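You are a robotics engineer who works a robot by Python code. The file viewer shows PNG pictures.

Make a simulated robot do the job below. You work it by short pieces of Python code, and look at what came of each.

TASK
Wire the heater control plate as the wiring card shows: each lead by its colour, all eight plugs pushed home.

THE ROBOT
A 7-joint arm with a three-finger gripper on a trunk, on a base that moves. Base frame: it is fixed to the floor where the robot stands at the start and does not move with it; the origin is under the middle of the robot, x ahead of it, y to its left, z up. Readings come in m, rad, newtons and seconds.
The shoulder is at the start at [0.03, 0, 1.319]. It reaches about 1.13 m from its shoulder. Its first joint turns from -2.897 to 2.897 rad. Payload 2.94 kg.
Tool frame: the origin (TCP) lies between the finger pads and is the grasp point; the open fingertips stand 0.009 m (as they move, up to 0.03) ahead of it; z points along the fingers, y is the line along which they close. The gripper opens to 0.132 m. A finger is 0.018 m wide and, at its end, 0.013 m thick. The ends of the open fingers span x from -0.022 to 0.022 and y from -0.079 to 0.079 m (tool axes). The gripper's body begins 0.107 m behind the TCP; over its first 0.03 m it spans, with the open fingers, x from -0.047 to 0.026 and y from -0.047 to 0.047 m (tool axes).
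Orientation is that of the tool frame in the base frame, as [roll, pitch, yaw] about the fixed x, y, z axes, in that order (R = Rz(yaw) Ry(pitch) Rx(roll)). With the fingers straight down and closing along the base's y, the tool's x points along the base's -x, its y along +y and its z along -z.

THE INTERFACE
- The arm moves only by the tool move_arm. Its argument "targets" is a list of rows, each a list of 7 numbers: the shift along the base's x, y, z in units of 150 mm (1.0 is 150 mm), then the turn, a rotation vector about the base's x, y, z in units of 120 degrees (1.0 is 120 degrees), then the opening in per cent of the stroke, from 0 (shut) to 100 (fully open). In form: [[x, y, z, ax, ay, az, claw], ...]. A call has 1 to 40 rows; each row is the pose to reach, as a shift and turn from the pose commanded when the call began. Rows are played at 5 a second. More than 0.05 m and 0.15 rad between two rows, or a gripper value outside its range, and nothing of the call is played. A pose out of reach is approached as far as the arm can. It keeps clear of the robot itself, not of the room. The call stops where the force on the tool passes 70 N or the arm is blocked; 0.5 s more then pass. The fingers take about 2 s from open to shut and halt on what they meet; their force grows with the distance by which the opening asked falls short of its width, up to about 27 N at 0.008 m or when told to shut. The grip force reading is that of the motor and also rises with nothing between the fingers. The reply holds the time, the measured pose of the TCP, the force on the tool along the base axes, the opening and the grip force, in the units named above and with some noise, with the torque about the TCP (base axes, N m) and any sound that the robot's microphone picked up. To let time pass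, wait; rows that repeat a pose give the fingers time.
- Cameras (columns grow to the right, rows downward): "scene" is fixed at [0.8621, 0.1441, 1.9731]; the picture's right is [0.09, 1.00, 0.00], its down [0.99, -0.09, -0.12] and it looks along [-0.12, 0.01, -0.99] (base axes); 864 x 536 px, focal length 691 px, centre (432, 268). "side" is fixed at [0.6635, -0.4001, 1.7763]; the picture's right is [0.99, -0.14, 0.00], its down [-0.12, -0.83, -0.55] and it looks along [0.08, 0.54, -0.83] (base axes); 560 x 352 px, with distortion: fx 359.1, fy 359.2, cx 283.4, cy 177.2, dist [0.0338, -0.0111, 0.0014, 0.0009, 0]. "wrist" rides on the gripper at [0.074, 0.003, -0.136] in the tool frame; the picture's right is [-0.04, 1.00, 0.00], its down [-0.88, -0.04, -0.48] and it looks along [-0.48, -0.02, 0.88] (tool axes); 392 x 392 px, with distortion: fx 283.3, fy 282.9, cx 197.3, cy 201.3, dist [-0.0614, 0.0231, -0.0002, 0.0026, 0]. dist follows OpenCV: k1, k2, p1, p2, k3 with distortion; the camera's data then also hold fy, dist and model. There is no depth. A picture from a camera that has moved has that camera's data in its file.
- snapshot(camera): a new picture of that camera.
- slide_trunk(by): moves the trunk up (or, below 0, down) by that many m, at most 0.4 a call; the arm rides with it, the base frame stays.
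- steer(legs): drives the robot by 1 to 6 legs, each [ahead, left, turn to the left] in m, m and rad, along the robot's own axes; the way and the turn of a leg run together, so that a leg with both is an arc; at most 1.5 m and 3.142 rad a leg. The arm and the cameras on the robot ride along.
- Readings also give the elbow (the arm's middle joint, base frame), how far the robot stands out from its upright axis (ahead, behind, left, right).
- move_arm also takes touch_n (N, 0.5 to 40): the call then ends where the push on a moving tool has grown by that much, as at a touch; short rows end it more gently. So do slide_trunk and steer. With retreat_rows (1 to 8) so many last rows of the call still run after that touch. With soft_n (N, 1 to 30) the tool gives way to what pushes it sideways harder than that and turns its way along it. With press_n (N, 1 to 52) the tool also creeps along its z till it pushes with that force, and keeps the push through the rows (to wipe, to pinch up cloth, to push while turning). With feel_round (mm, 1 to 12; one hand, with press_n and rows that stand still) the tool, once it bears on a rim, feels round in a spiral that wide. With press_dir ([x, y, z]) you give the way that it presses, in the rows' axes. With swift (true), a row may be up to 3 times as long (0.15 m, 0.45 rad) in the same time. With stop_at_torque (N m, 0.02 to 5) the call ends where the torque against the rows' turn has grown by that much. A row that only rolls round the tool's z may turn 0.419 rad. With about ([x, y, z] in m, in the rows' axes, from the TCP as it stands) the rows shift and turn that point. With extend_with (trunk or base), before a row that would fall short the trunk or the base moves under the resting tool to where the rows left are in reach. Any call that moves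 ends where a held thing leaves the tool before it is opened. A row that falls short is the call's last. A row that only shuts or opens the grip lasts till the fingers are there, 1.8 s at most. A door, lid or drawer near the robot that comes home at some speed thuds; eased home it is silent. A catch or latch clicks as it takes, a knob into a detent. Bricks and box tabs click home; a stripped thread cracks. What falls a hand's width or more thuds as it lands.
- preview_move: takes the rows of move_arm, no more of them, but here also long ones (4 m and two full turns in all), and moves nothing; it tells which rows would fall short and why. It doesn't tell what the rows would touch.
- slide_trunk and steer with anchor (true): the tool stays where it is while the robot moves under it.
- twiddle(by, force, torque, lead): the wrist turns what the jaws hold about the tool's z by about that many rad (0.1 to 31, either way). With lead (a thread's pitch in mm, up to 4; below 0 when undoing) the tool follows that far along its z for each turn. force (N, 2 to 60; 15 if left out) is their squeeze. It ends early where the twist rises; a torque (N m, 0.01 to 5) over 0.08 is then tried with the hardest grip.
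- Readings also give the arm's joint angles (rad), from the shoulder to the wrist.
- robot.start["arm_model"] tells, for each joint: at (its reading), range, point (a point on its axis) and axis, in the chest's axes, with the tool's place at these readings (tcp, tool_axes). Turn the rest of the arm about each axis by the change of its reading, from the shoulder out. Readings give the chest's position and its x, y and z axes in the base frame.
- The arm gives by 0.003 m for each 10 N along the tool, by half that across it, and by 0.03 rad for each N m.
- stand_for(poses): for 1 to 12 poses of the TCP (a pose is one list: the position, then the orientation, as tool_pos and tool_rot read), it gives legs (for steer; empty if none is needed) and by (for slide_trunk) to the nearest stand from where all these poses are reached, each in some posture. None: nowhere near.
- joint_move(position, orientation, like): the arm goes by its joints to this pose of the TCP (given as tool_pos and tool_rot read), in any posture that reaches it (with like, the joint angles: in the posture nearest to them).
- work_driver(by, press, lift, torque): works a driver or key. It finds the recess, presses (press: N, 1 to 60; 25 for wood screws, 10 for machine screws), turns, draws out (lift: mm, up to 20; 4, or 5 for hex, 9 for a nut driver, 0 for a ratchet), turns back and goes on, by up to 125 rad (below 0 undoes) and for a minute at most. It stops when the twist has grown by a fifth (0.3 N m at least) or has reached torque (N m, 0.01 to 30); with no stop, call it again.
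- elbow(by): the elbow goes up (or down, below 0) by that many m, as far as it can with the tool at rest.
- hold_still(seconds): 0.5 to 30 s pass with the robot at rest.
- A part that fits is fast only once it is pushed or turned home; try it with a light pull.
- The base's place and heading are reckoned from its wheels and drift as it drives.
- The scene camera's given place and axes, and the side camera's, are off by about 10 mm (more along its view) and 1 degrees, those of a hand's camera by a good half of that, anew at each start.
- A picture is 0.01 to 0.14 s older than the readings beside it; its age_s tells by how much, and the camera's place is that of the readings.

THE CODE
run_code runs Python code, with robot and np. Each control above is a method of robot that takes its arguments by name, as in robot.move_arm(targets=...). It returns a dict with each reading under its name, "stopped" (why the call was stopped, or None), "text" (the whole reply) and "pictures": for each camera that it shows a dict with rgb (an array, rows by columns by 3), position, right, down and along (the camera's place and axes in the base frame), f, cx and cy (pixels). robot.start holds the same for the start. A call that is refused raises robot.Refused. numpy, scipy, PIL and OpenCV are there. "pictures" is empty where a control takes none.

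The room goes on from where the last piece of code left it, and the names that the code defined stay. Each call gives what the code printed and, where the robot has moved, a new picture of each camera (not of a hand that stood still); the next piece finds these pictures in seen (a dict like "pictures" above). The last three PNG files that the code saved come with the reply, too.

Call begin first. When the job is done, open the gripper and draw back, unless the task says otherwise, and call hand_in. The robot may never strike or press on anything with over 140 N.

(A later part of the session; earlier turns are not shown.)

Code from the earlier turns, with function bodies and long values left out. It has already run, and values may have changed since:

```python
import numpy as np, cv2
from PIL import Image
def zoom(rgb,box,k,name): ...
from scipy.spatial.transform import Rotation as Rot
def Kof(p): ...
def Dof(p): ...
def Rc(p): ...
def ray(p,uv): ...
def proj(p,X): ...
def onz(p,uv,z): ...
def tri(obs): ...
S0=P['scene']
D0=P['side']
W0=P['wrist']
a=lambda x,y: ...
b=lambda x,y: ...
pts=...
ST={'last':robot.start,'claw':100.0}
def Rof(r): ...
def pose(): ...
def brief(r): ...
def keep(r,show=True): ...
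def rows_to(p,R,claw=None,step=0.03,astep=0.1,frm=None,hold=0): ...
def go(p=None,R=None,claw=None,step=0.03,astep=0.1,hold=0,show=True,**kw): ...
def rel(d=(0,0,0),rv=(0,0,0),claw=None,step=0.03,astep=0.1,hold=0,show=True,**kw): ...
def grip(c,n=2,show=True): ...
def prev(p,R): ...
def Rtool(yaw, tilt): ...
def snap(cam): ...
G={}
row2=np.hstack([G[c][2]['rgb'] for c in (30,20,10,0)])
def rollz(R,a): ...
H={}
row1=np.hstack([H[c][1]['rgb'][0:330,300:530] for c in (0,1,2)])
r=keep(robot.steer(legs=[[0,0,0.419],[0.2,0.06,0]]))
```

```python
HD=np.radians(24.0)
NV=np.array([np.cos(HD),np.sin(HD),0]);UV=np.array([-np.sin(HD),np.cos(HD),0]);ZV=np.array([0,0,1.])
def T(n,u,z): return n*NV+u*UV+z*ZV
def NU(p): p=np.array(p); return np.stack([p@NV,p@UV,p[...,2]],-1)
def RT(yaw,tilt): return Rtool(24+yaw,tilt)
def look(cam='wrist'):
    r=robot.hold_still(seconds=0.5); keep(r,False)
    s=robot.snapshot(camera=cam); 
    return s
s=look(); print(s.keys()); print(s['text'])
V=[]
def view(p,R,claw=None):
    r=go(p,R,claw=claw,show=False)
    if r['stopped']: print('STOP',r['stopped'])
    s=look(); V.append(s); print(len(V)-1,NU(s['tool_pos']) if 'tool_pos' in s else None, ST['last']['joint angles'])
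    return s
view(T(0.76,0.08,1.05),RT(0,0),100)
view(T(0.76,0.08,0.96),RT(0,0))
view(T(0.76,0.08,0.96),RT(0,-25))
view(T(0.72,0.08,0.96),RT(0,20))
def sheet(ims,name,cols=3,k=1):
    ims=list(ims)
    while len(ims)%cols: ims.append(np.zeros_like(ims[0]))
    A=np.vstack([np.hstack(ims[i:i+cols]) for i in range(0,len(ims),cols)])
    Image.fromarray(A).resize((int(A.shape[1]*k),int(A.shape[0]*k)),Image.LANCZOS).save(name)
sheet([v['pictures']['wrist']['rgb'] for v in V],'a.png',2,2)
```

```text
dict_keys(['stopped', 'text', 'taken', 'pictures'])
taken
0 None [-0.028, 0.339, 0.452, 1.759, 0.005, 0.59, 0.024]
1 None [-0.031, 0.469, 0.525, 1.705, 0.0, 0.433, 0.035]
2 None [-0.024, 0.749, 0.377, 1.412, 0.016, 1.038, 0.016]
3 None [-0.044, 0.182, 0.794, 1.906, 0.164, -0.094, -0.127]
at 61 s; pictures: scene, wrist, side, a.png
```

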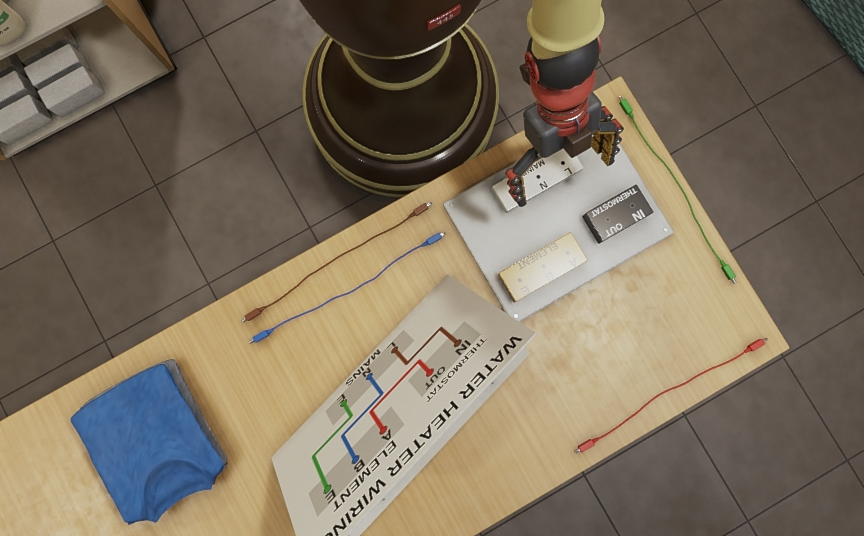

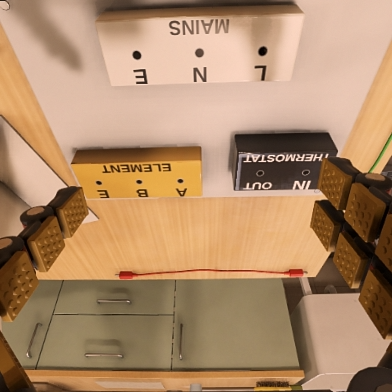

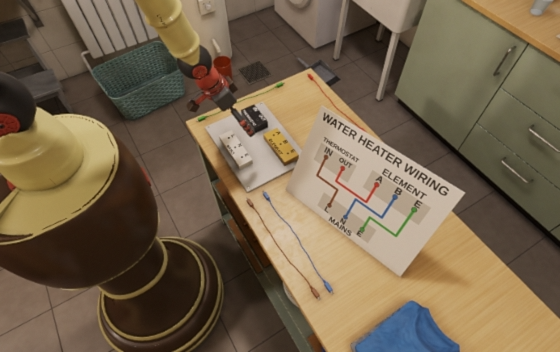

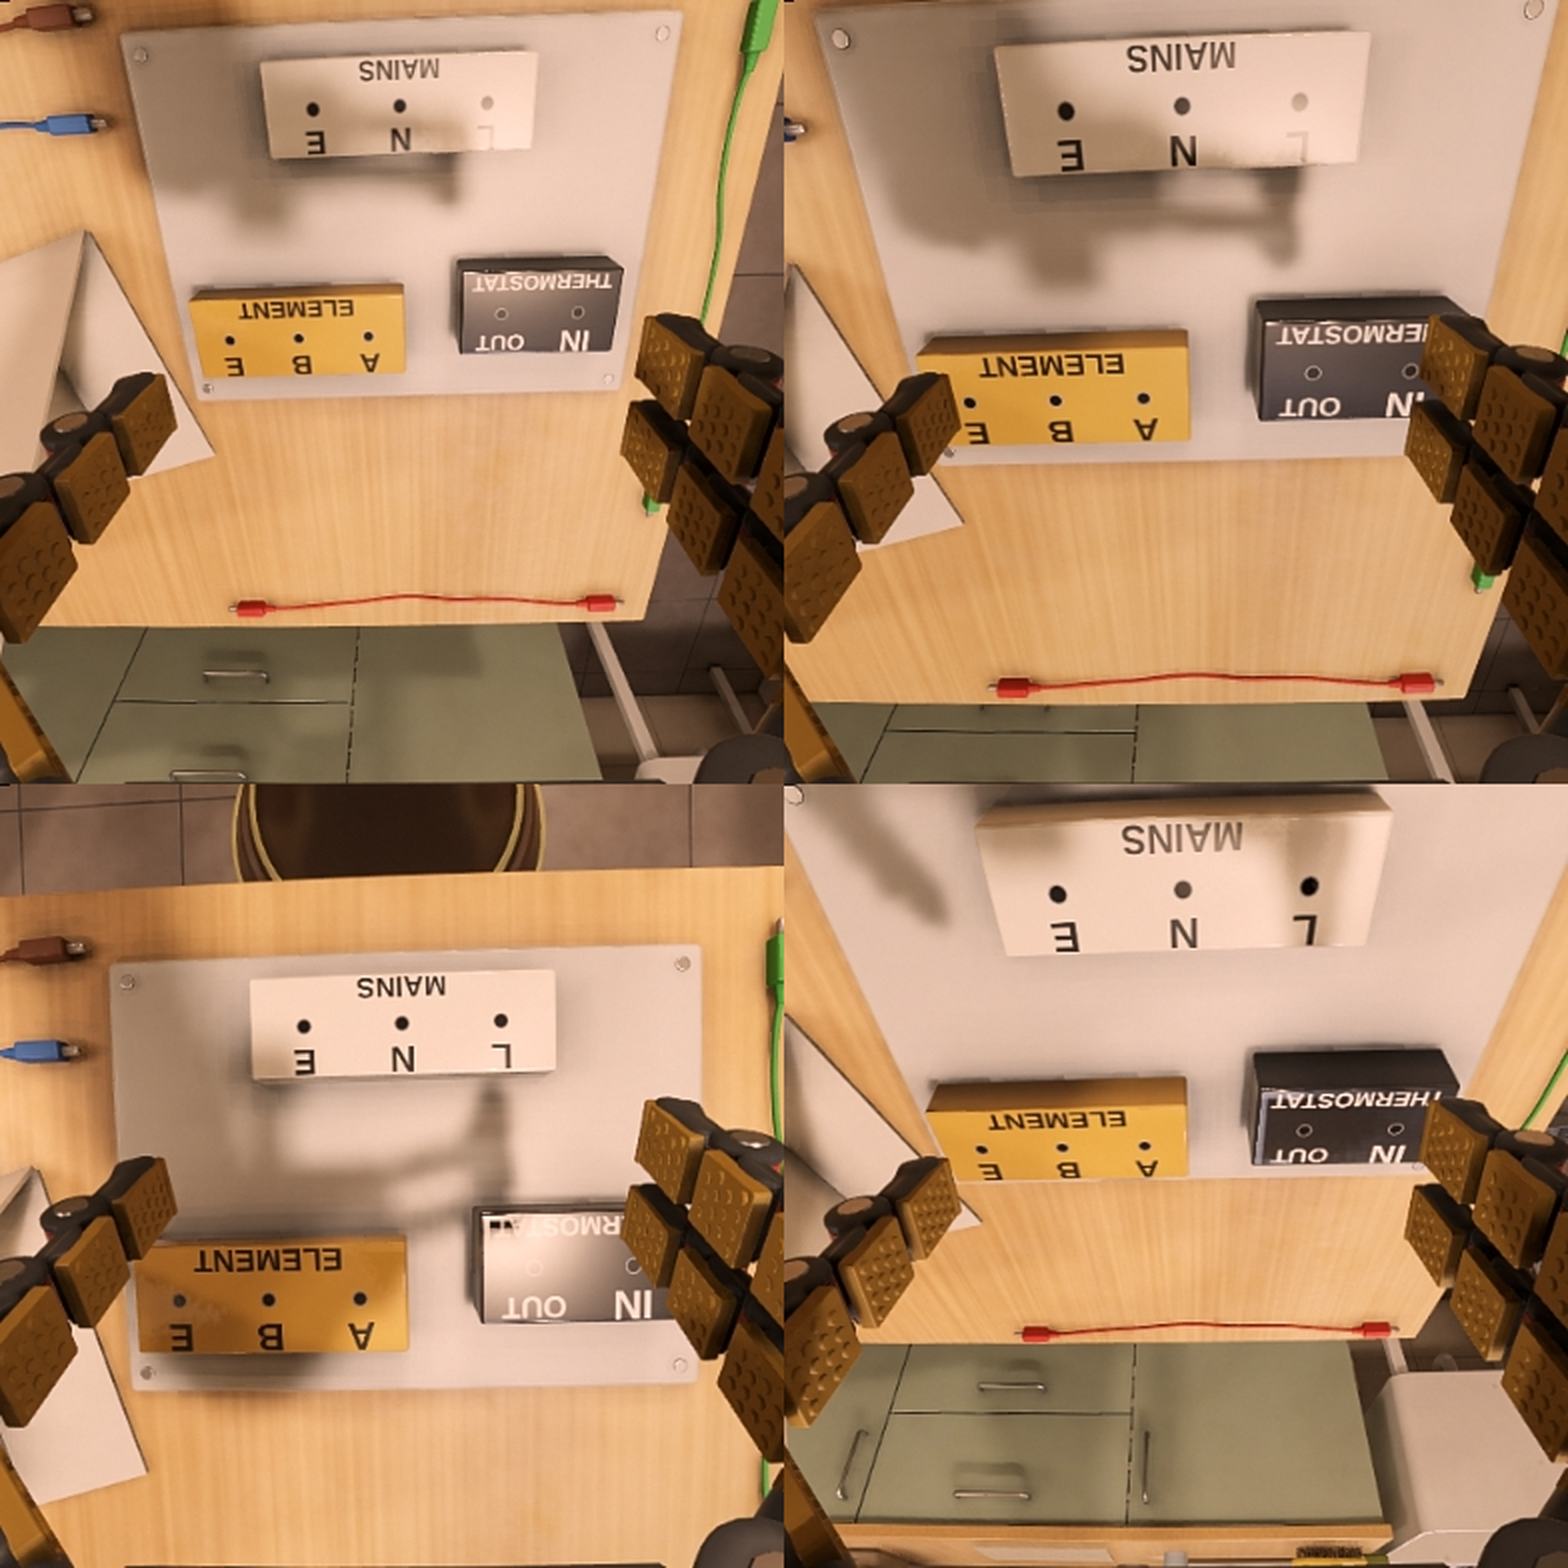

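```python
def lean(R,ax,deg): return Rot.from_rotvec(np.array(ax)*np.radians(deg)).as_matrix()@R
view(T(0.76,0.10,0.97),RT(45,-10))
view(T(0.76,0.12,0.97),RT(90,-10))
view(T(0.75,0.12,0.97),RT(90,-35))
view(T(0.76,0.10,0.97),RT(0,-10))
view(T(0.76,0.07,0.97),RT(-45,-5))
view(T(0.76,0.07,0.97),RT(-90,0))
view(T(0.76,0.07,0.97),RT(-90,20))
view(T(0.74,0.08,0.93),RT(0,-20))
view(T(0.82,0.09,0.93),RT(0,-20))
sheet([v['pictures']['wrist']['rgb'] for v in V[4:]],'a.png',3,1.5)
```

```text
4 None [-0.12, 0.627, 0.368, 1.679, -0.178, 0.609, -0.501]
5 None [-0.194, 0.579, 0.394, 1.751, -0.379, 0.478, -1.038]
6 None [-0.386, 0.658, 0.456, 1.628, -0.806, 0.824, -0.499]
7 None [-0.063, 0.595, 0.452, 1.595, 0.014, 0.667, 0.047]
8 None [0.021, 0.529, 0.492, 1.669, 0.136, 0.511, 0.646]
9 None [-0.014, 0.503, 0.501, 1.712, -0.003, 0.426, 1.59]
10 None [-0.183, 0.508, 0.574, 1.628, -0.649, 0.593, 2.328]
11 None [-0.024, 0.785, 0.368, 1.532, 0.019, 0.803, 0.014]
12 None [-0.042, 0.93, 0.281, 1.311, 0.014, 0.96, 0.03]
at 87 s; pictures: scene, wrist, side, a.png
```

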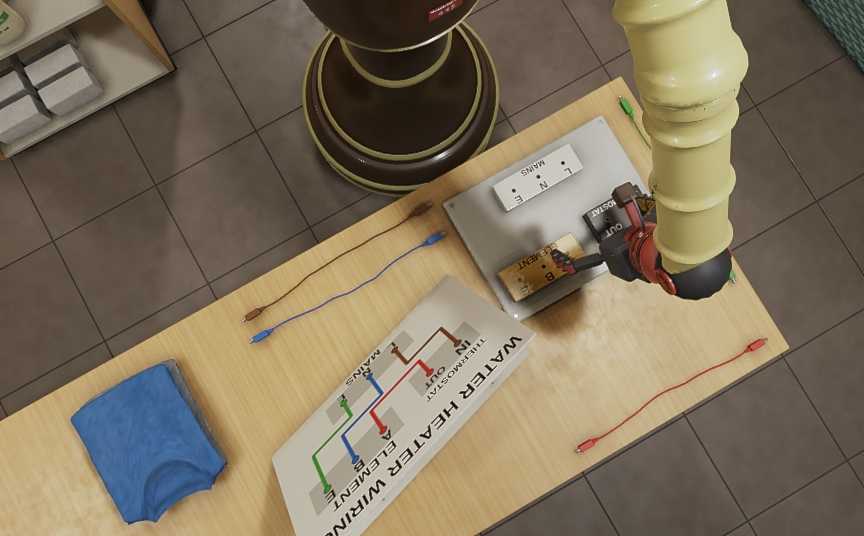

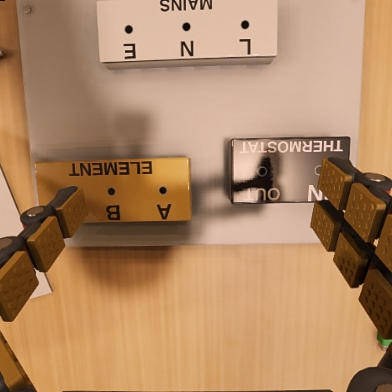

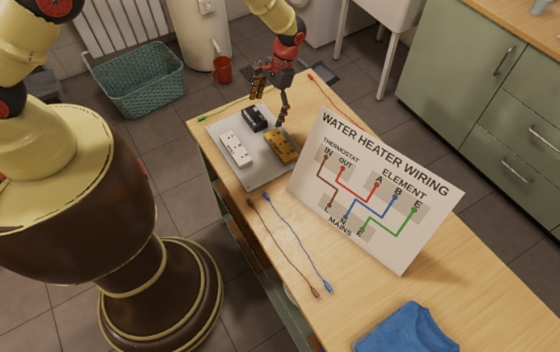

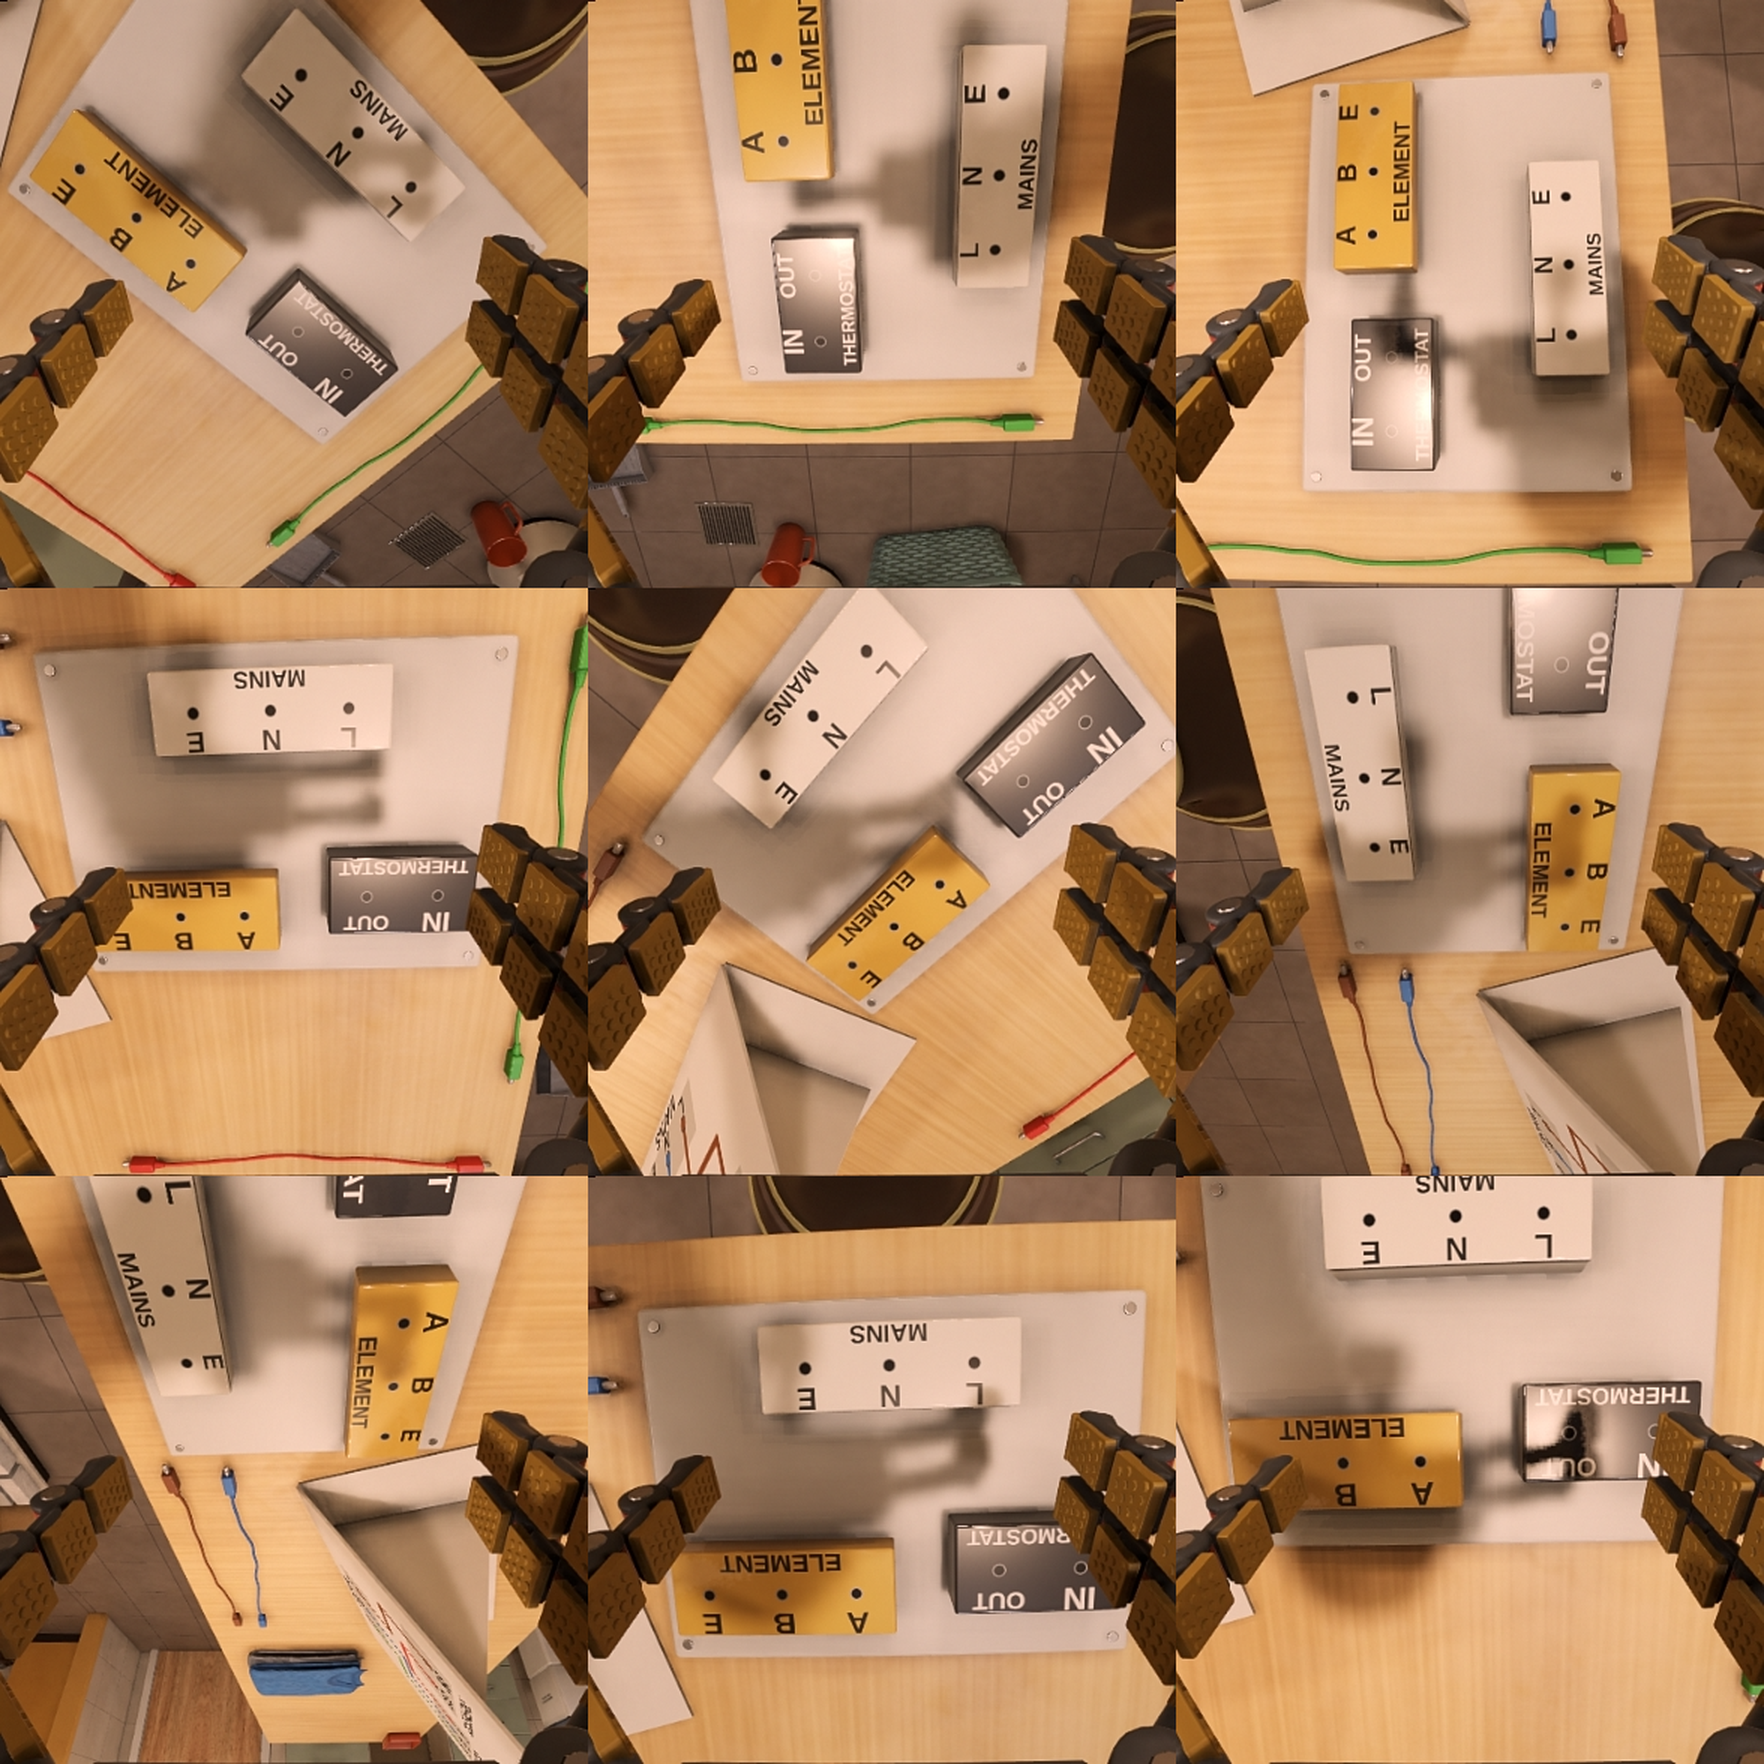

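```python
from scipy.optimize import least_squares
o1={0:dict(E=(313,108),N=(400,106),L=(488,103),E2=(231,340),B=(299,338),A=(368,336),OUT=(501,314),IN=(578,312),s1=(140,55),s2=(662,33),s3=(207,387),s4=(608,379)),
1:dict(E=(1065,111),N=(1182,105),L=(1300,101),E2=(970,402),B=(1056,400),A=(1143,398),OUT=(1314,372),IN=(1411,371),s1=(840,38)),
2:dict(E=(304,1026),N=(402,1023),L=(501,1020),E2=(179,1300),B=(269,1300),A=(360,1298),IN=(633,1265),s1=(126,982),s2=(682,963),s3=(147,1373),s4=(680,1365)),
3:dict(E=(1058,893),N=(1183,889),L=(1309,886),E2=(981,1149),B=(1062,1147),A=(1145,1145),OUT=(1304,1130),IN=(1397,1129))}
o2={4:dict(E=(301,75),N=(358,132),L=(411,187),E2=(80,169),B=(136,217),A=(190,264),OUT=(298,331),IN=(347,373),s3=(25,189),s4=(323,432)),
5:dict(E=(1003,93),N=(999,175),L=(995,249),B=(776,59),A=(783,141),IN=(820,341),s2=(1022,366),s4=(753,370)),
6:dict(E=(1566,196),N=(1569,264),L=(1571,334),E2=(1374,111),B=(1373,171),A=(1372,234),s1=(1596,84),s2=(1616,476),s3=(1325,93),s4=(1316,477)),
7:dict(E=(193,713),N=(270,710),L=(349,708),B=(180,917),A=(244,916),OUT=(366,896),IN=(437,895),s1=(50,669),s2=(501,654),s4=(468,955)),
8:dict(E=(765,775),N=(813,715),L=(866,651),E2=(852,965),B=(894,926),A=(940,884),OUT=(1022,781),IN=(1085,722),s1=(658,839),s3=(871,1002),s4=(1167,745)),
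9:dict(E=(1375,847),N=(1364,778),L=(1353,697),E2=(1565,927),B=(1569,872),A=(1575,809),OUT=(1561,664),s1=(1360,945),s3=(1613,940)),
10:dict(E=(187,1363),N=(168,1291),L=(145,1195),E2=(385,1436),B=(393,1386),A=(403,1323),s1=(179,1448),s3=(432,1441)),
11:dict(E=(805,1368),N=(889,1365),L=(974,1362),E2=(709,1595),B=(782,1594),A=(856,1593),OUT=(999,1570),IN=(1080,1568),s1=(653,1326),s2=(1130,1308),s3=(688,1644),s4=(1112,1636)),
12:dict(E=(1369,1220),N=(1455,1216),L=(1543,1213),B=(1343,1463),A=(1420,1461),OUT=(1569,1432),s1=(1217,1190))}
OBS=[]
def blob(rgb,uv,r=6):
    g=rgb.astype(float).mean(2); x,y=uv
    for it in range(3):
        xi,yi=int(round(x)),int(round(y))
        if xi<r or yi<r or xi>391-r or yi>391-r: return (x,y)
        w=g[yi-r:yi+r+1,xi-r:xi+r+1]; yy,xx=np.mgrid[yi-r:yi+r+1,xi-r:xi+r+1]
        rr=np.hypot(xx-x,yy-y); bg=np.median(w[rr>r-0.5]); lo=w.min()
        m=np.clip((bg-w)/(bg-lo)-0.25,0,0.5)*(rr<r)
        x,y=(m*xx).sum()/m.sum(),(m*yy).sum()/m.sum()
    return (x,y)
for oo,k in ((o1,2),(o2,1.5)):
    for i,d in oo.items():
        for nm,(x,y) in d.items():
            uv=(((x+0.5)/k)%392-0.5,((y+0.5)/k)%392-0.5)
            if nm in('E','N','L','E2','B','A'): uv=blob(V[i]['pictures']['wrist']['rgb'],uv)
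            OBS.append((i,nm,uv))
names=sorted({o[1] for o in OBS})
WP=[v['pictures']['wrist'] for v in V]
def corr(p,c):
    q=dict(p);R=Rc(p);q['position']=np.array(p['position'])+R@c[:3];R2=R@Rot.from_rotvec(c[3:6]).as_matrix()
    q['right'],q['down'],q['along']=R2.T;return q
X0=np.array([tri([(WP[i],uv) for i,nm,uv in OBS if nm==n])[0] for n in names])
def res(x,perview=True):
    c=x[:6];X=x[6:6+3*len(names)].reshape(-1,3);pv=x[6+3*len(names):].reshape(-1,6);out=[]
    for i in range(len(WP)):
        q=corr(corr(WP[i],pv[i]),c);ob=[(names.index(nm),uv) for j,nm,uv in OBS if j==i]
        out.append(((proj(q,X[[a for a,_ in ob]])-np.array([b for _,b in ob]))/0.3).ravel())
    out.append((pv/np.array([.0006]*3+[.003]*3)).ravel()); out.append(c/np.array([.006]*3+[.012]*3))
    return np.concatenate(out)
x0=np.concatenate([np.zeros(6),X0.ravel(),np.zeros(6*len(WP))])
sol=least_squares(res,x0,x_scale=1e-3);x=sol.x
CW=x[:6];SK={n:x[6+3*i:9+3*i] for i,n in enumerate(names)}
print('corr',CW,'rms px',np.sqrt(np.mean(sol.fun[:2*len(OBS)]**2))*0.3)
print('sd',np.sqrt(np.diag(np.linalg.inv(sol.jac.T@sol.jac)))[:9])
for n in names: print(n,NU(SK[n]))
print(x[6+3*len(names):].reshape(-1,6)*1000)
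```

```text
corr [-0.0009 -0.002  -0.0008 -0.0067 -0.0028 -0.0144] rms px 0.14396746404450497
sd [0.0004 0.0005 0.0015 0.0016 0.002  0.004  0.0007 0.0005 0.0013]
A [0.8232 0.0567 0.8371]
B [0.8231 0.0105 0.8372]
E [0.6873 0.0328 0.8359]
E2 [ 0.823  -0.0357  0.8373]
IN [0.8081 0.1909 0.8432]
L [0.6872 0.1293 0.8357]
N [0.6873 0.081  0.8359]
OUT [0.8078 0.1424 0.8433]
s1 [ 0.6539 -0.0681  0.8114]
s2 [0.654  0.2301 0.8118]
s3 [ 0.8708 -0.0677  0.8118]
s4 [0.8718 0.2304 0.8107]
[[ 0.3528  0.0779 -0.3988  0.6182  0.9996  0.2561]
 [ 0.1298  0.1343  0.5612 -1.594   0.4876  0.2739]
 [-0.1778 -0.0325 -0.043   0.5734 -0.0881  1.8031]
 [ 0.2504 -0.3245  0.1991  1.8145  0.5463  0.3257]
 [ 0.3527  0.3538 -0.2931  0.7055  0.2688  1.1662]
 [ 0.0533  0.0362 -0.1528 -1.8389 -1.418   0.3213]
 [-0.1414 -0.4769  0.5143  0.0685  0.2803 -1.2325]
 [ 0.0669  0.4735 -0.2518 -1.663   1.0482 -1.6036]
 [-0.262   0.1639 -0.1264 -1.4332 -0.8457 -0.2719]
 [ 0.2224  0.1822  0.4803 -0.9616  0.5506  0.7068]
 [-0.5182 -0.4897 -0.1935  1.8658 -0.0023 -1.4551]
 [-0.0413  0.0012  0.2766 -2.0978  1.188  -0.4277]
 [-0.2947 -0.1139 -0.5854  3.5211 -3.1892 -0.7626]]
at 87 s; pictures: none, as the robot has not moved
```

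```python
def wc(p): return corr(p,CW)
def s1(i,x,y): return (wc(WP[i]),(((x+0.5)/2)%392-0.5,((y+0.5)/2)%392-0.5))
def s2(i,x,y): return (wc(WP[i]),(((x+0.5)/1.5)%392-0.5,((y+0.5)/1.5)%392-0.5))
EX={}
for nm,ob in dict(cardBL=[s1(0,87,231),s2(8,724,962),s2(9,1477,994),s2(10,297,1485),s2(6,1472,22)],cardRear=[s1(0,214,456),s1(2,147,1472),s2(8,915,1039),s2(6,1253,95),s2(11,692,1715)],
  tabFL=[s2(5,1072,438),s2(6,1692,582)],tabBL=[s1(0,644,620),s1(1,1466,698),s1(3,1414,1338)],
  redL=[s1(0,601,602),s1(1,1418,683),s1(3,1376,1330),s2(7,471,1164)],redR=[s1(0,252,608),s1(1,1014,687),s2(7,143,1164),s2(8,1034,1130)],
  grF=[s2(5,1018,422),s2(6,1622,553)],grB=[s2(4,285,532),s2(7,514,1062)],
  blL=[s1(0,70,124),s1(2,38,1051),s2(9,1407,989),s2(10,229,1483)],brL=[s1(2,45,950),s2(9,1347,985),s2(10,171,1482)],
  blR=[s2(10,262,1618),s2(9,1435,1171)],brR=[s2(10,237,1617),s2(9,1406,1169)]).items():
    X,e=tri(ob);EX[nm]=X;print(nm,NU(X),e)
A_=lambda x,y:(420+(x+.5)/3-.5,70+(y+.5)/3-.5); B_=lambda x,y:(170+(x+.5)/4-.5,50+(y+.5)/4-.5); C_=lambda x,y:(220+(x+.5)/3-.5,180+(y+.5)/3-.5)
so=[(SK['L'],A_(428,279)),(SK['N'],A_(355,320)),(SK['E'],A_(281,361)),(SK['A'],A_(443,548)),(SK['B'],A_(371,589)),(SK['E2'],A_(299,630)),(SK['IN'],A_(637,406)),(SK['OUT'],A_(562,448)),
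(SK['s1'],A_(95,405)),(SK['s2'],A_(541,158)),(SK['s3'],A_(288,737)),(SK['s4'],A_(737,480)),(EX['cardBL'],C_(684,285)),(EX['tabFL'],A_(603,18)),(EX['grF'],A_(617,108)),(EX['redR'],(587,444))]
do=[(SK['L'],B_(236,351)),(SK['N'],B_(261,389)),(SK['E'],B_(288,428)),(SK['A'],B_(415,341)),(SK['B'],B_(443,376)),(SK['E2'],B_(472,413)),(SK['s1'],B_(314,551)),(SK['s2'],B_(154,308)),(SK['s4'],B_(366,215)),(EX['cardBL'],B_(464,562)),(EX['tabFL'],B_(63,288)),(EX['grF'],B_(125,273)),(EX['redL'],B_(562,109)),(EX['blL'],B_(385,585)),(EX['brL'],B_(320,611))]
def fitcam(p,ob):
    f=lambda c:np.concatenate([((proj(corr(p,c),[a for a,_ in ob])-np.array([b for _,b in ob]))/0.5).ravel(),c/np.array([.012,.012,.02,.02,.02,.02])])
    s=least_squares(f,np.zeros(6),x_scale=1e-2);print(s.x,np.round(s.fun[:-6]*.5,1));return s.x
CS=fitcam(S0,so);CD=fitcam(D0,do)
def sc(p=None): return corr(p or S0,CS)
def dc(p=None): return corr(p or D0,CD)
for k,(u,v) in pts.items():
    X,e=tri([(sc(),u),(dc(),v)]);print(k,NU(X),e)
```

```text
cardBL [ 0.7533 -0.1304  0.8053] [0.0012, 0.0024, 0.0006, 0.0011, 0.0024]
cardRear [ 0.9423 -0.0819  0.7935] [0.0017, 0.001, 0.0009, 0.0005, 0.0006]
tabFL [0.5908 0.3204 0.7843] [0.0004, 0.0004]
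tabBL [1.1473 0.3104 0.7988] [0.0008, 0.0015, 0.0017]
redL [1.1101 0.26   0.8077] [0.0005, 0.0003, 0.0014, 0.0016]
redR [ 1.112  -0.0744  0.8067] [0.0005, 0.0011, 0.001, 0.002]
grF [0.6481 0.2907 0.7994] [0.0001, 0.0001]
grB [0.9804 0.2843 0.8093] [0.0002, 0.0002]
blL [ 0.6886 -0.1233  0.8066] [0.0002, 0.0001, 0.0006, 0.0003]
brL [ 0.6352 -0.1125  0.8129] [0.0003, 0.0008, 0.0005]
blR [ 0.6919 -0.4206  0.818 ] [0.0004, 0.0004]
brR [ 0.6547 -0.4182  0.8171] [0.0004, 0.0004]
[-0.0008  0.0168 -0.0028  0.0036  0.0041  0.0073] [ 0.1  0.1 -0.   0.1  0.1  0.2 -0.   0.1  0.1 -0.   0.2 -0.   0.1 -0.1  0.3 -0.2 -0.1  0.8 -0.5  0.4  0.  -0.1  0.5 -0.1  0.8 -1.  -0.5 -1.1 -0.1
  0.3 -1.   0.5]
[ 0.0012 -0.0118 -0.0118 -0.0118 -0.0119 -0.0139] [ 0.  -0.1  0.3 -0.   0.2  0.2  0.4  0.2  0.4  0.6  0.3  0.8 -0.1  0.3  0.4 -0.2  0.6  0.1 -0.9 -1.  -1.5  0.5 -0.2  0.6  0.3 -0.5  0.2  0.5 -0.2
 -1.8]
tab1 [0.5956 0.3182 0.7854] [0.002, 0.002]
tab2 [1.1474 0.3119 0.7947] [0.0015, 0.0015]
L [0.6878 0.1301 0.8322] [0.0006, 0.0006]
N [0.6876 0.0821 0.8325] [0.0002, 0.0002]
E [0.6877 0.0332 0.8344] [0.0003, 0.0003]
A [0.8236 0.0577 0.8346] [0.0001, 0.0001]
B [0.8235 0.0106 0.8376] [0.0003, 0.0003]
E2 [ 0.8235 -0.0359  0.8392] [0.0003, 0.0003]
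pl1 [ 0.6456 -0.0789  0.8086] [0.0004, 0.0004]
pl2 [0.6432 0.2424 0.802 ] [0.0008, 0.0008]
g1 [0.6496 0.2899 0.8011] [0.0009, 0.0009]
g2 [0.9868 0.2914 0.7959] [0.001, 0.001]
r1 [1.1156 0.2636 0.7975] [0.0019, 0.0019]
br1 [ 0.6339 -0.1172  0.8077] [0.0004, 0.0004]
br2 [ 0.6521 -0.4523  0.8085] [0.0007, 0.0007]
bl1 [ 0.6895 -0.1218  0.8046] [0.0003, 0.0003]
bl2 [ 0.6911 -0.4565  0.8131] [0.0008, 0.0008]
cardBL [ 0.7552 -0.1325  0.7985] [0.0013, 0.0013]
cardBR [ 0.8758 -0.5338  0.813 ] [0.0021, 0.0021]
cardTL [ 0.9008 -0.0901  1.0665] [0.003, 0.003]
at 87 s; pictures: none, as the robot has not moved
```

```python
n0=len(V)
go(T(0.72,0.05,0.98),RT(-45,0),claw=50,show=False)
view(T(0.66,-0.06,0.90),RT(-90,0))
view(T(0.66,-0.11,0.865),RT(-90,0))
view(T(0.66,-0.11,0.865),RT(-90,30))
view(T(0.66,-0.11,0.865),RT(-45,20))
view(T(0.66,-0.11,0.865),RT(0,20))
view(T(0.635,-0.11,0.865),RT(0,45))
sheet([v['pictures']['wrist']['rgb'] for v in V[n0:]],'a.png',3,1.5)
```

```text
13 None [0.279, 0.55, 0.593, 1.84, 0.014, 0.157, 1.276]
14 None [0.38, 0.641, 0.602, 1.754, 0.003, 0.136, 1.192]
15 None [0.087, 0.239, 1.428, 1.187, -1.183, 0.569, 2.588]
16 None [0.288, 0.028, 1.593, 1.246, -1.808, 0.171, 2.286]
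17 None [0.37, -0.051, 1.695, 1.185, -2.531, 0.03, 2.506]
18 None [0.361, -0.056, 1.693, 1.213, -2.801, 0.08, 2.761]
at 104 s; pictures: scene, wrist, side, a.png
```

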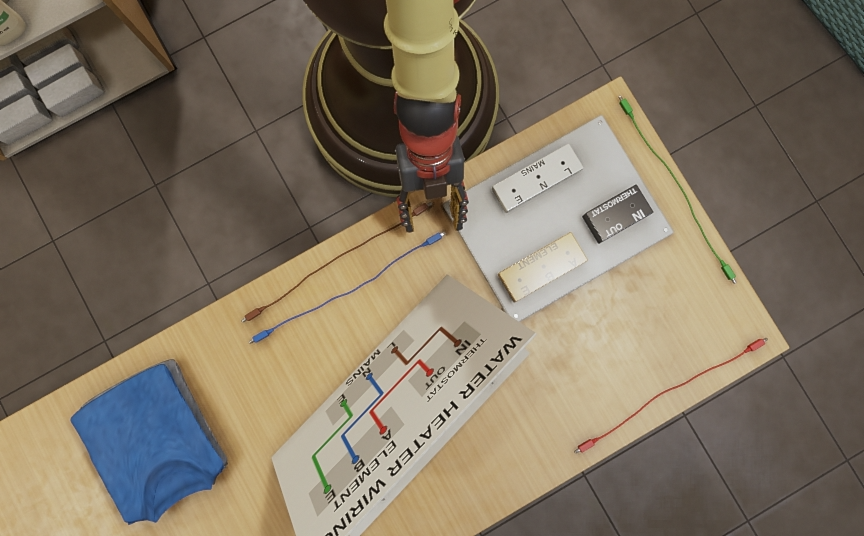

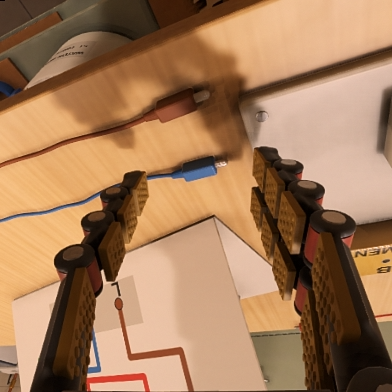

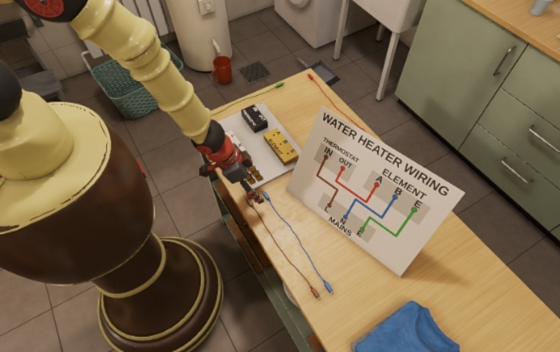

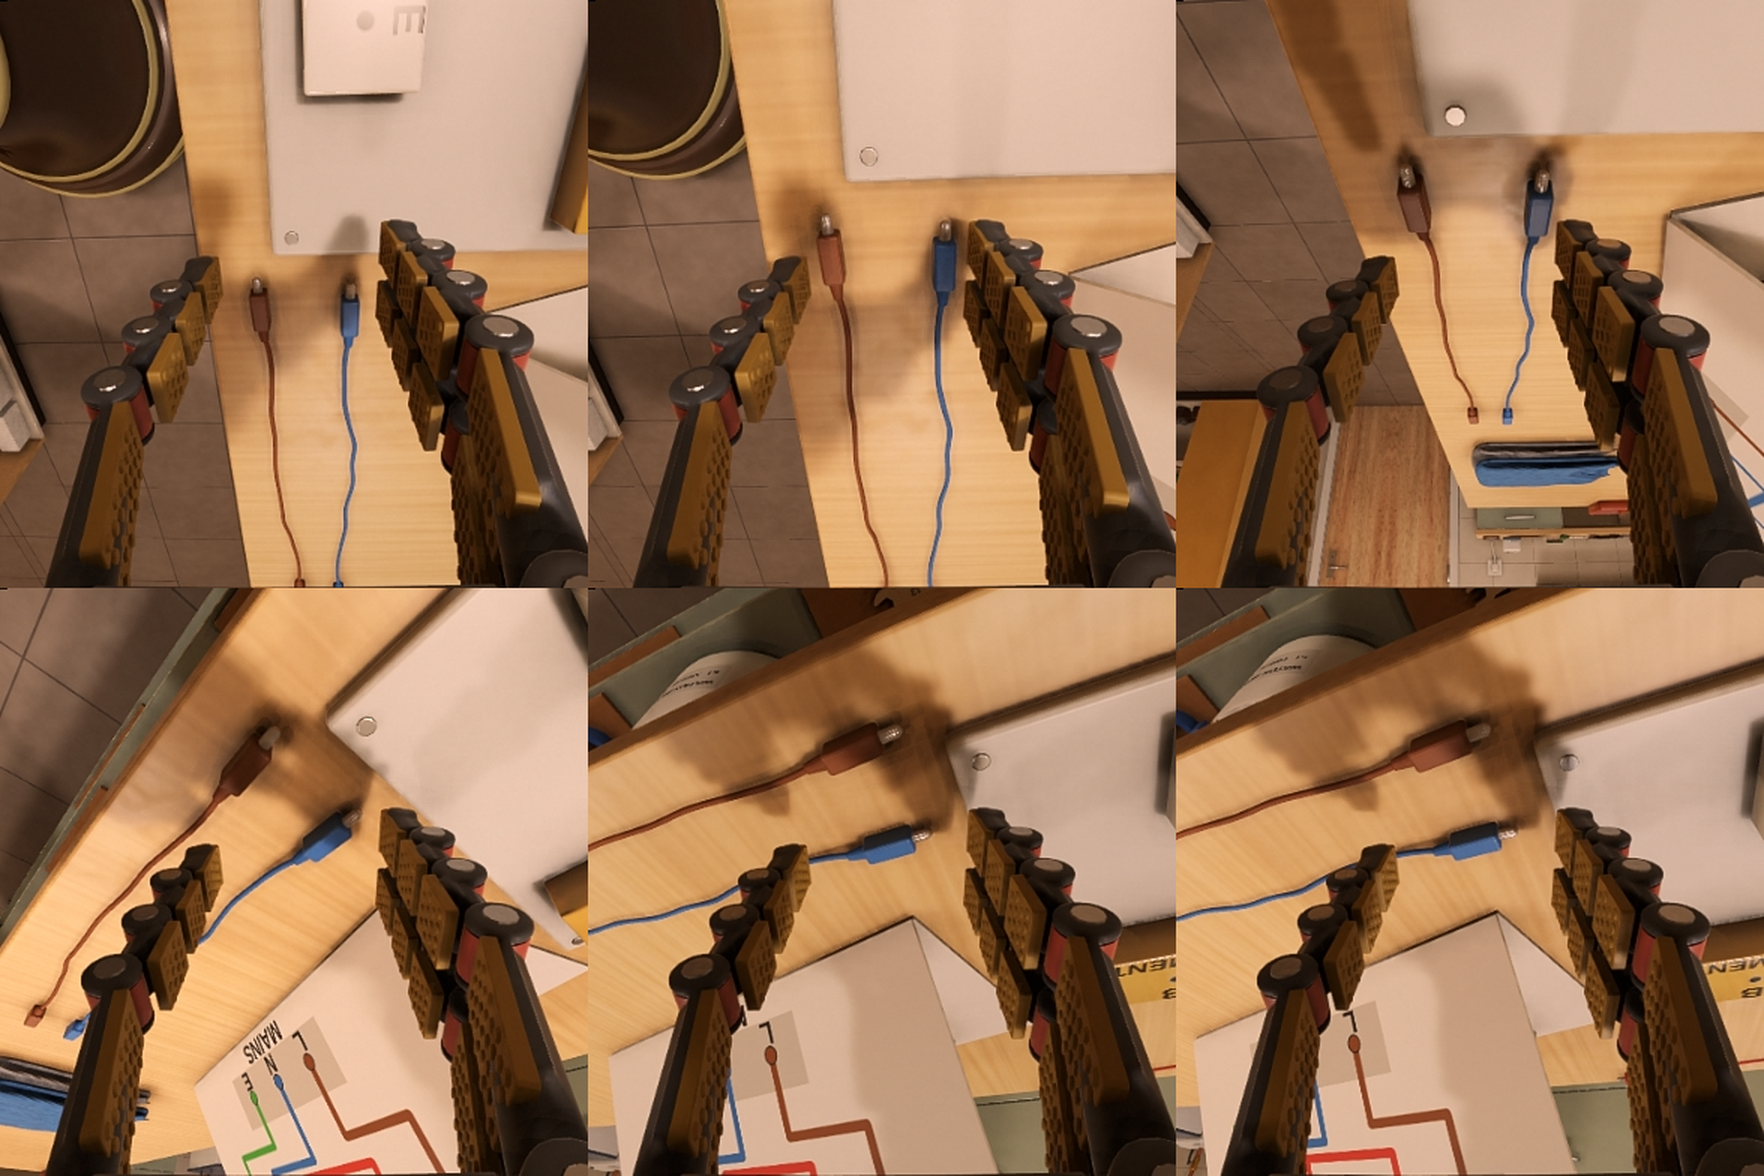

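```python
print(ST['last']['text'])
def crop(rgb,c,h,k,gam=0.75,marks=None):
    x0,y0=int(round(c[0]))-h,int(round(c[1]))-h
    big=cv2.copyMakeBorder(rgb,200,200,200,200,cv2.BORDER_CONSTANT)
    im=np.array(Image.fromarray(big[y0+200:y0+200+2*h,x0+200:x0+200+2*h]).resize((2*h*k,2*h*k),Image.BICUBIC))
    im=np.ascontiguousarray((255*(im/255.)**gam).astype(np.uint8))
    for v in range((x0//10+1)*10,x0+2*h,10):
        X=int((v-x0+.5)*k);cv2.line(im,(X,0),(X,8),(0,0,0),1);cv2.putText(im,str(v),(X-12,20),0,0.4,(0,0,0),1)
    for v in range((y0//10+1)*10,y0+2*h,10):
        Y=int((v-y0+.5)*k);cv2.line(im,(0,Y),(8,Y),(0,0,0),1);cv2.putText(im,str(v),(10,Y+4),0,0.4,(0,0,0),1)
    if marks is not None:
        for m in marks: cv2.circle(im,(int((m[0]-x0+.5)*k),int((m[1]-y0+.5)*k)),2,(0,255,0),-1)
    return im
ims=[]
for i in (14,15,16,17):
    p=wc(V[i]['pictures']['wrist'])
    for X in (T(0.6345,-0.115,0.807),T(0.689,-0.12,0.807)):
        ims.append(crop(p['rgb'],proj(p,X)[0],36,7))
sheet(ims,'a.png',4)
```

```text
time_s: 104.3
tool_pos: [0.646, 0.1699, 0.868]
tool_rot: [-3.099, 0.361, -3.04]
ft_force: [-0.8, -0.3, -0.3]
mean force: [0.06, 0.22, -0.14]
wrist_torque: [-0.01, -0.02, 0.0]
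opening: 0.0655
grasp_force: 0.0
joint angles: [0.361, -0.056, 1.693, 1.213, -2.801, 0.08, 2.761]
elbow: [0.3896, 0.1604, 1.5034]
trunk travel left (down, up): [-0.4, 0.14]
robot x, y, heading: [0.1526, 0.1353, 0.42]
stands out: [0.507, 0.288, 0.274, 0.27]
chest position: [0.1599, 0.1384, 1.3358]
chest axes: [[0.9132, 0.4075, -0.0033], [-0.4075, 0.9132, 0.0001], [0.0031, 0.0012, 1.0]]
at 104 s; pictures: none, as the robot has not moved
```

View /workdir/runs/start0/a.png

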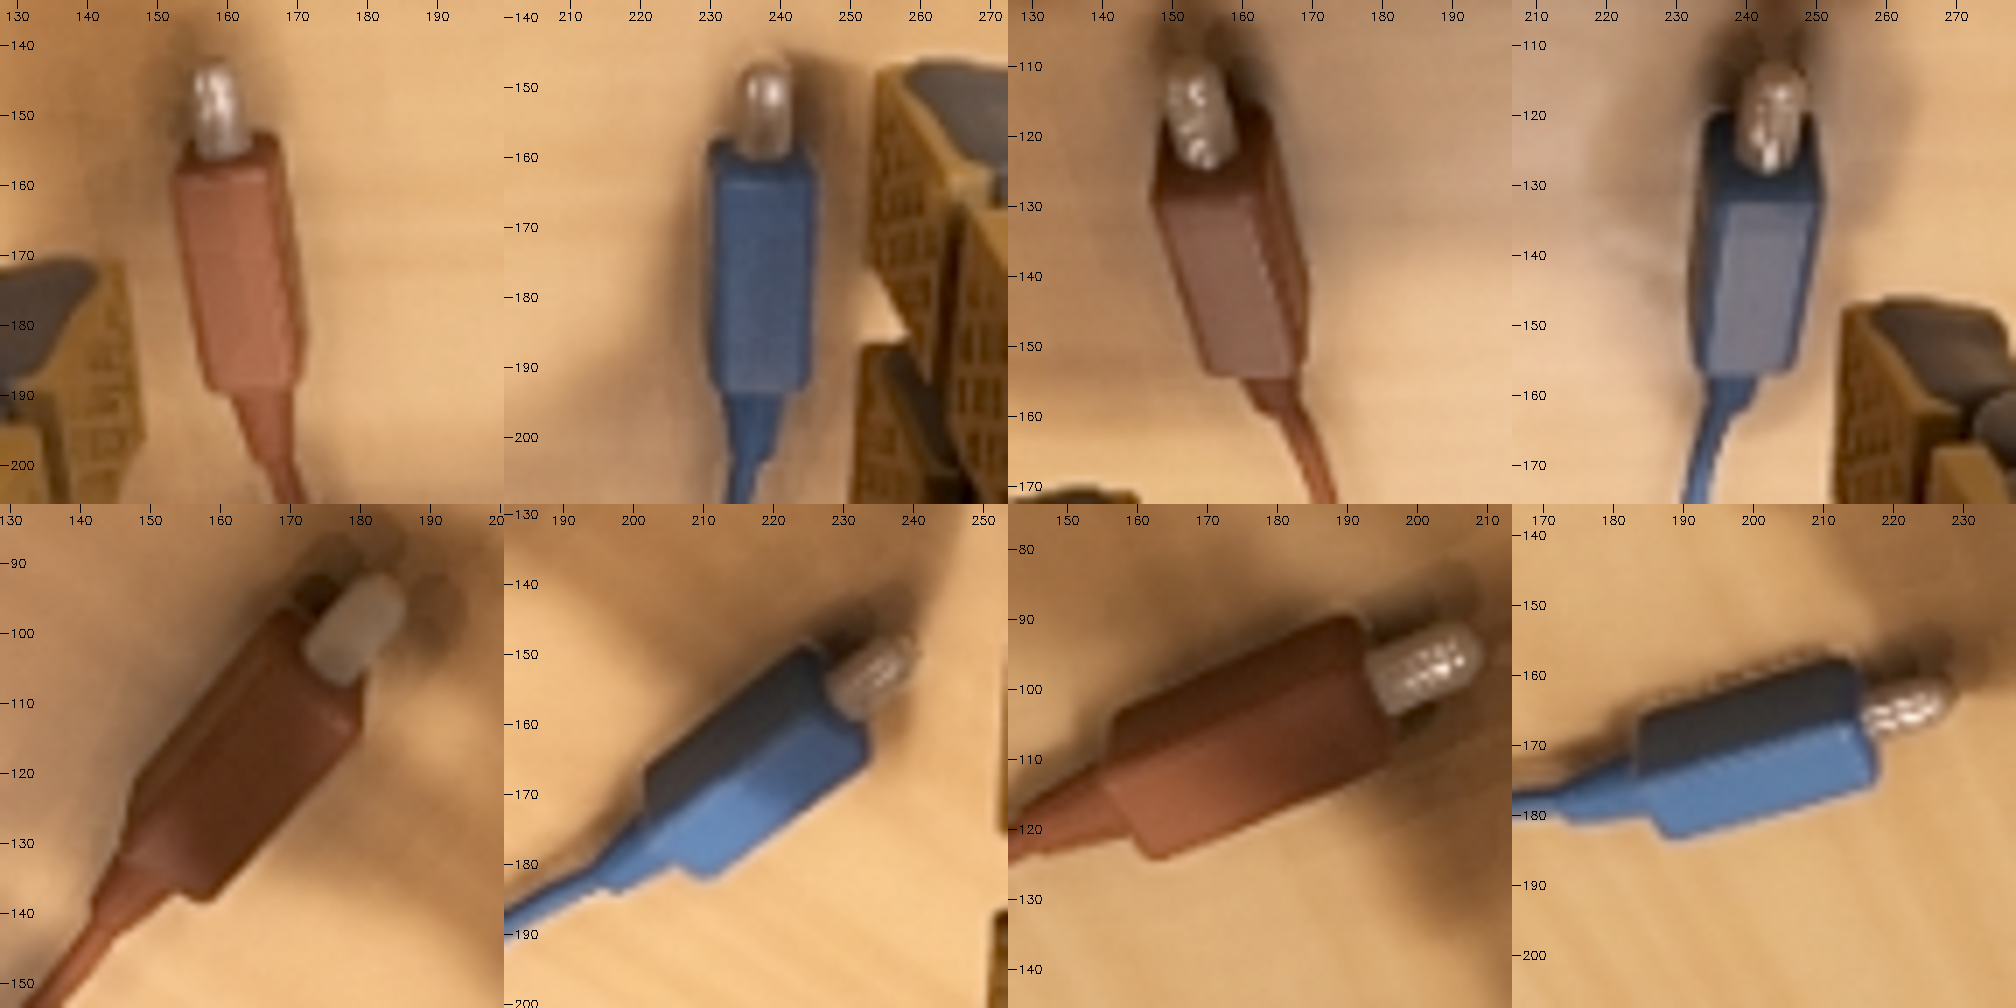

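```python
Wv=lambda i:wc(V[i]['pictures']['wrist'])
ob=dict(FN=[(14,(231.1,163.2)),(15,(235.6,132.5)),(17,(214.5,166.6))],FF=[(14,(244.9,163.2)),(15,(250.5,132.2)),(17,(218.1,175.4)),(16,(233.8,164.5))],
 BN=[(14,(230.9,193.5)),(15,(233.9,157.2)),(17,(184.5,174.9))],BF=[(14,(243.6,193.5)),(15,(246.2,156.9)),(17,(187.8,183.5)),(16,(210.5,182.5))],
 tip=[(14,(238,147)),(15,(244.3,114.5)),(17,(228.5,162.5)),(16,(239,148.5))],FNlow=[(14,(229.8,157.5)),(15,(234,119.5)),(17,(212,157)),(16,(224.5,148.5))],
 relief=[(14,(235.5,203.5)),(15,(236.5,161.5)),(17,(174,178.8)),(16,(196,182))])
for k,o in ob.items():
    X,e=tri([(Wv(i),uv) for i,uv in o]);print(k,NU(X),e)
```

```text
FN [ 0.6832 -0.1081  0.8122] [0.0009, 0.0008, 0.0005]
FF [ 0.693  -0.1086  0.812 ] [0.0008, 0.0011, 0.0005, 0.0006]
BN [ 0.6837 -0.1325  0.8118] [0.0009, 0.0003, 0.0007]
BF [ 0.6932 -0.1332  0.8119] [0.0006, 0.0011, 0.0004, 0.0011]
tip [ 0.6884 -0.0986  0.8063] [0.0006, 0.001, 0.0005, 0.0008]
FNlow [ 0.6837 -0.1089  0.8003] [0.0002, 0.0016, 0.0006, 0.0014]
relief [ 0.6876 -0.1434  0.808 ] [0.0011, 0.0014, 0.0005, 0.0007]
at 104 s; pictures: none, as the robot has not moved
```

```python
r0=robot.start;Rt=Rof(r0);CAMP=Rt.T@(W0['position']-np.array(r0['tool_pos']));CAMR=Rt.T@Rc(W0);print(CAMP,CAMR)
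CT=corr(dict(W0,position=CAMP,right=CAMR[:,0],down=CAMR[:,1],along=CAMR[:,2]),CW);print(CT['position'],Rc(CT))
go(T(0.70,-0.02,1.02),RT(0,0))
r=keep(robot.joint_move(position=list(T(0.72,0.12,1.12)),orientation=list(Rot.from_matrix(RT(0,0)).as_euler('xyz')),like=[-0.05,0.3,0.45,1.75,0,0.6,0]))
r=keep(robot.slide_trunk(by=-0.12))
print(r['text'])
def eul(R): return [float(v) for v in Rot.from_matrix(R).as_euler('xyz')]
for nm,(p,R) in dict(gF=(T(0.66,0.29,0.836),RT(179,30)),E2=(T(0.823,-0.01,0.875),RT(90,-60)),E=(T(0.687,0.06,0.875),RT(90,-60)),IN=(T(0.808,0.22,0.88),RT(90,-60)),blR=(T(0.68,-0.15,0.836),RT(-90,30)),red=(T(1.112,0.25,0.836),RT(90,30))).items():
    print(nm,prev(p,R))
```

```text
[ 0.0736  0.0019 -0.1367] [[-0.0439 -0.8789 -0.475 ]
 [ 0.999  -0.0381 -0.0219]
 [ 0.0012 -0.4755  0.8797]]
[ 0.0758  0.0012 -0.1365] [[-0.0326 -0.8762 -0.4809]
 [ 0.9994 -0.0235 -0.0249]
 [ 0.0105 -0.4814  0.8764]]
t 106.5 pos [0.6507, 0.2301, 0.9635] rot [-3.118, 0.137, -2.843] F [-0.7, -0.3, 0.2] T [0.02, -0.02, 0.01] open 0.0655 g 0.0 q [0.244, 0.75, -0.005, 2.26, -2.449, 0.01, 2.327]  
   >> out of reach, approached as far as the arm can: row 5 (row 5: the arm can't take that pose from this posture; short by 0.015 m and 0.035 rad)
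t 111.2 pos [0.6077, 0.4029, 1.1199] rot [3.141, -0.002, -2.724] F [0.0, 0.2, 0.0] T [-0.03, 0.0, 0.03] open 0.0655 g 0.0 q [-0.115, 0.524, -0.237, 2.231, 0.002, 0.621, 0.117]  
t 113.3 pos [0.609, 0.4019, 1.0009] rot [3.141, 0.0, -2.724] F [0.0, 0.0, 0.3] T [-0.02, 0.04, -0.02] open 0.0655 g 0.1 q [-0.113, 0.525, -0.237, 2.229, 0.0, 0.621, 0.117]  
time_s: 113.3
tool_pos: [0.609, 0.4019, 1.0009]
tool_rot: [3.141, 0.0, -2.724]
ft_force: [0.0, 0.0, 0.3]
wrist_torque: [-0.02, 0.04, -0.02]
opening: 0.0655
grasp_force: 0.1
joint angles: [-0.113, 0.525, -0.237, 2.229, 0.0, 0.621, 0.117]
elbow: [0.3642, 0.2556, 1.5818]
trunk travel left (down, up): [-0.25, 0.29]
robot x, y, heading: [0.1526, 0.1353, 0.42]
stands out: [0.579, 0.288, 0.276, 0.27]
chest position: [0.1598, 0.1404, 1.1865]
chest axes: [[0.9132, 0.4075, -0.0042], [-0.4075, 0.9132, -0.0013], [0.0033, 0.0029, 1.0]]
gF every row is in reach
E2 every row is in reach
E every row is in reach
IN every row is in reach
blR every row is in reach
red would fall short: row 5 (row 5: the arm is stretched; short by 0.022 m and 0.087 rad; no clear posture reaches the last pose from here; it does with the base 0.1 m ahead and 0.0 to the left; it does with the tool turned by [0.192, -0.419, -0.262] rad about the base axes; with extend_with the robot looks for a place from which the rows are in reach)
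at 113 s; pictures: scene, wrist, side
```

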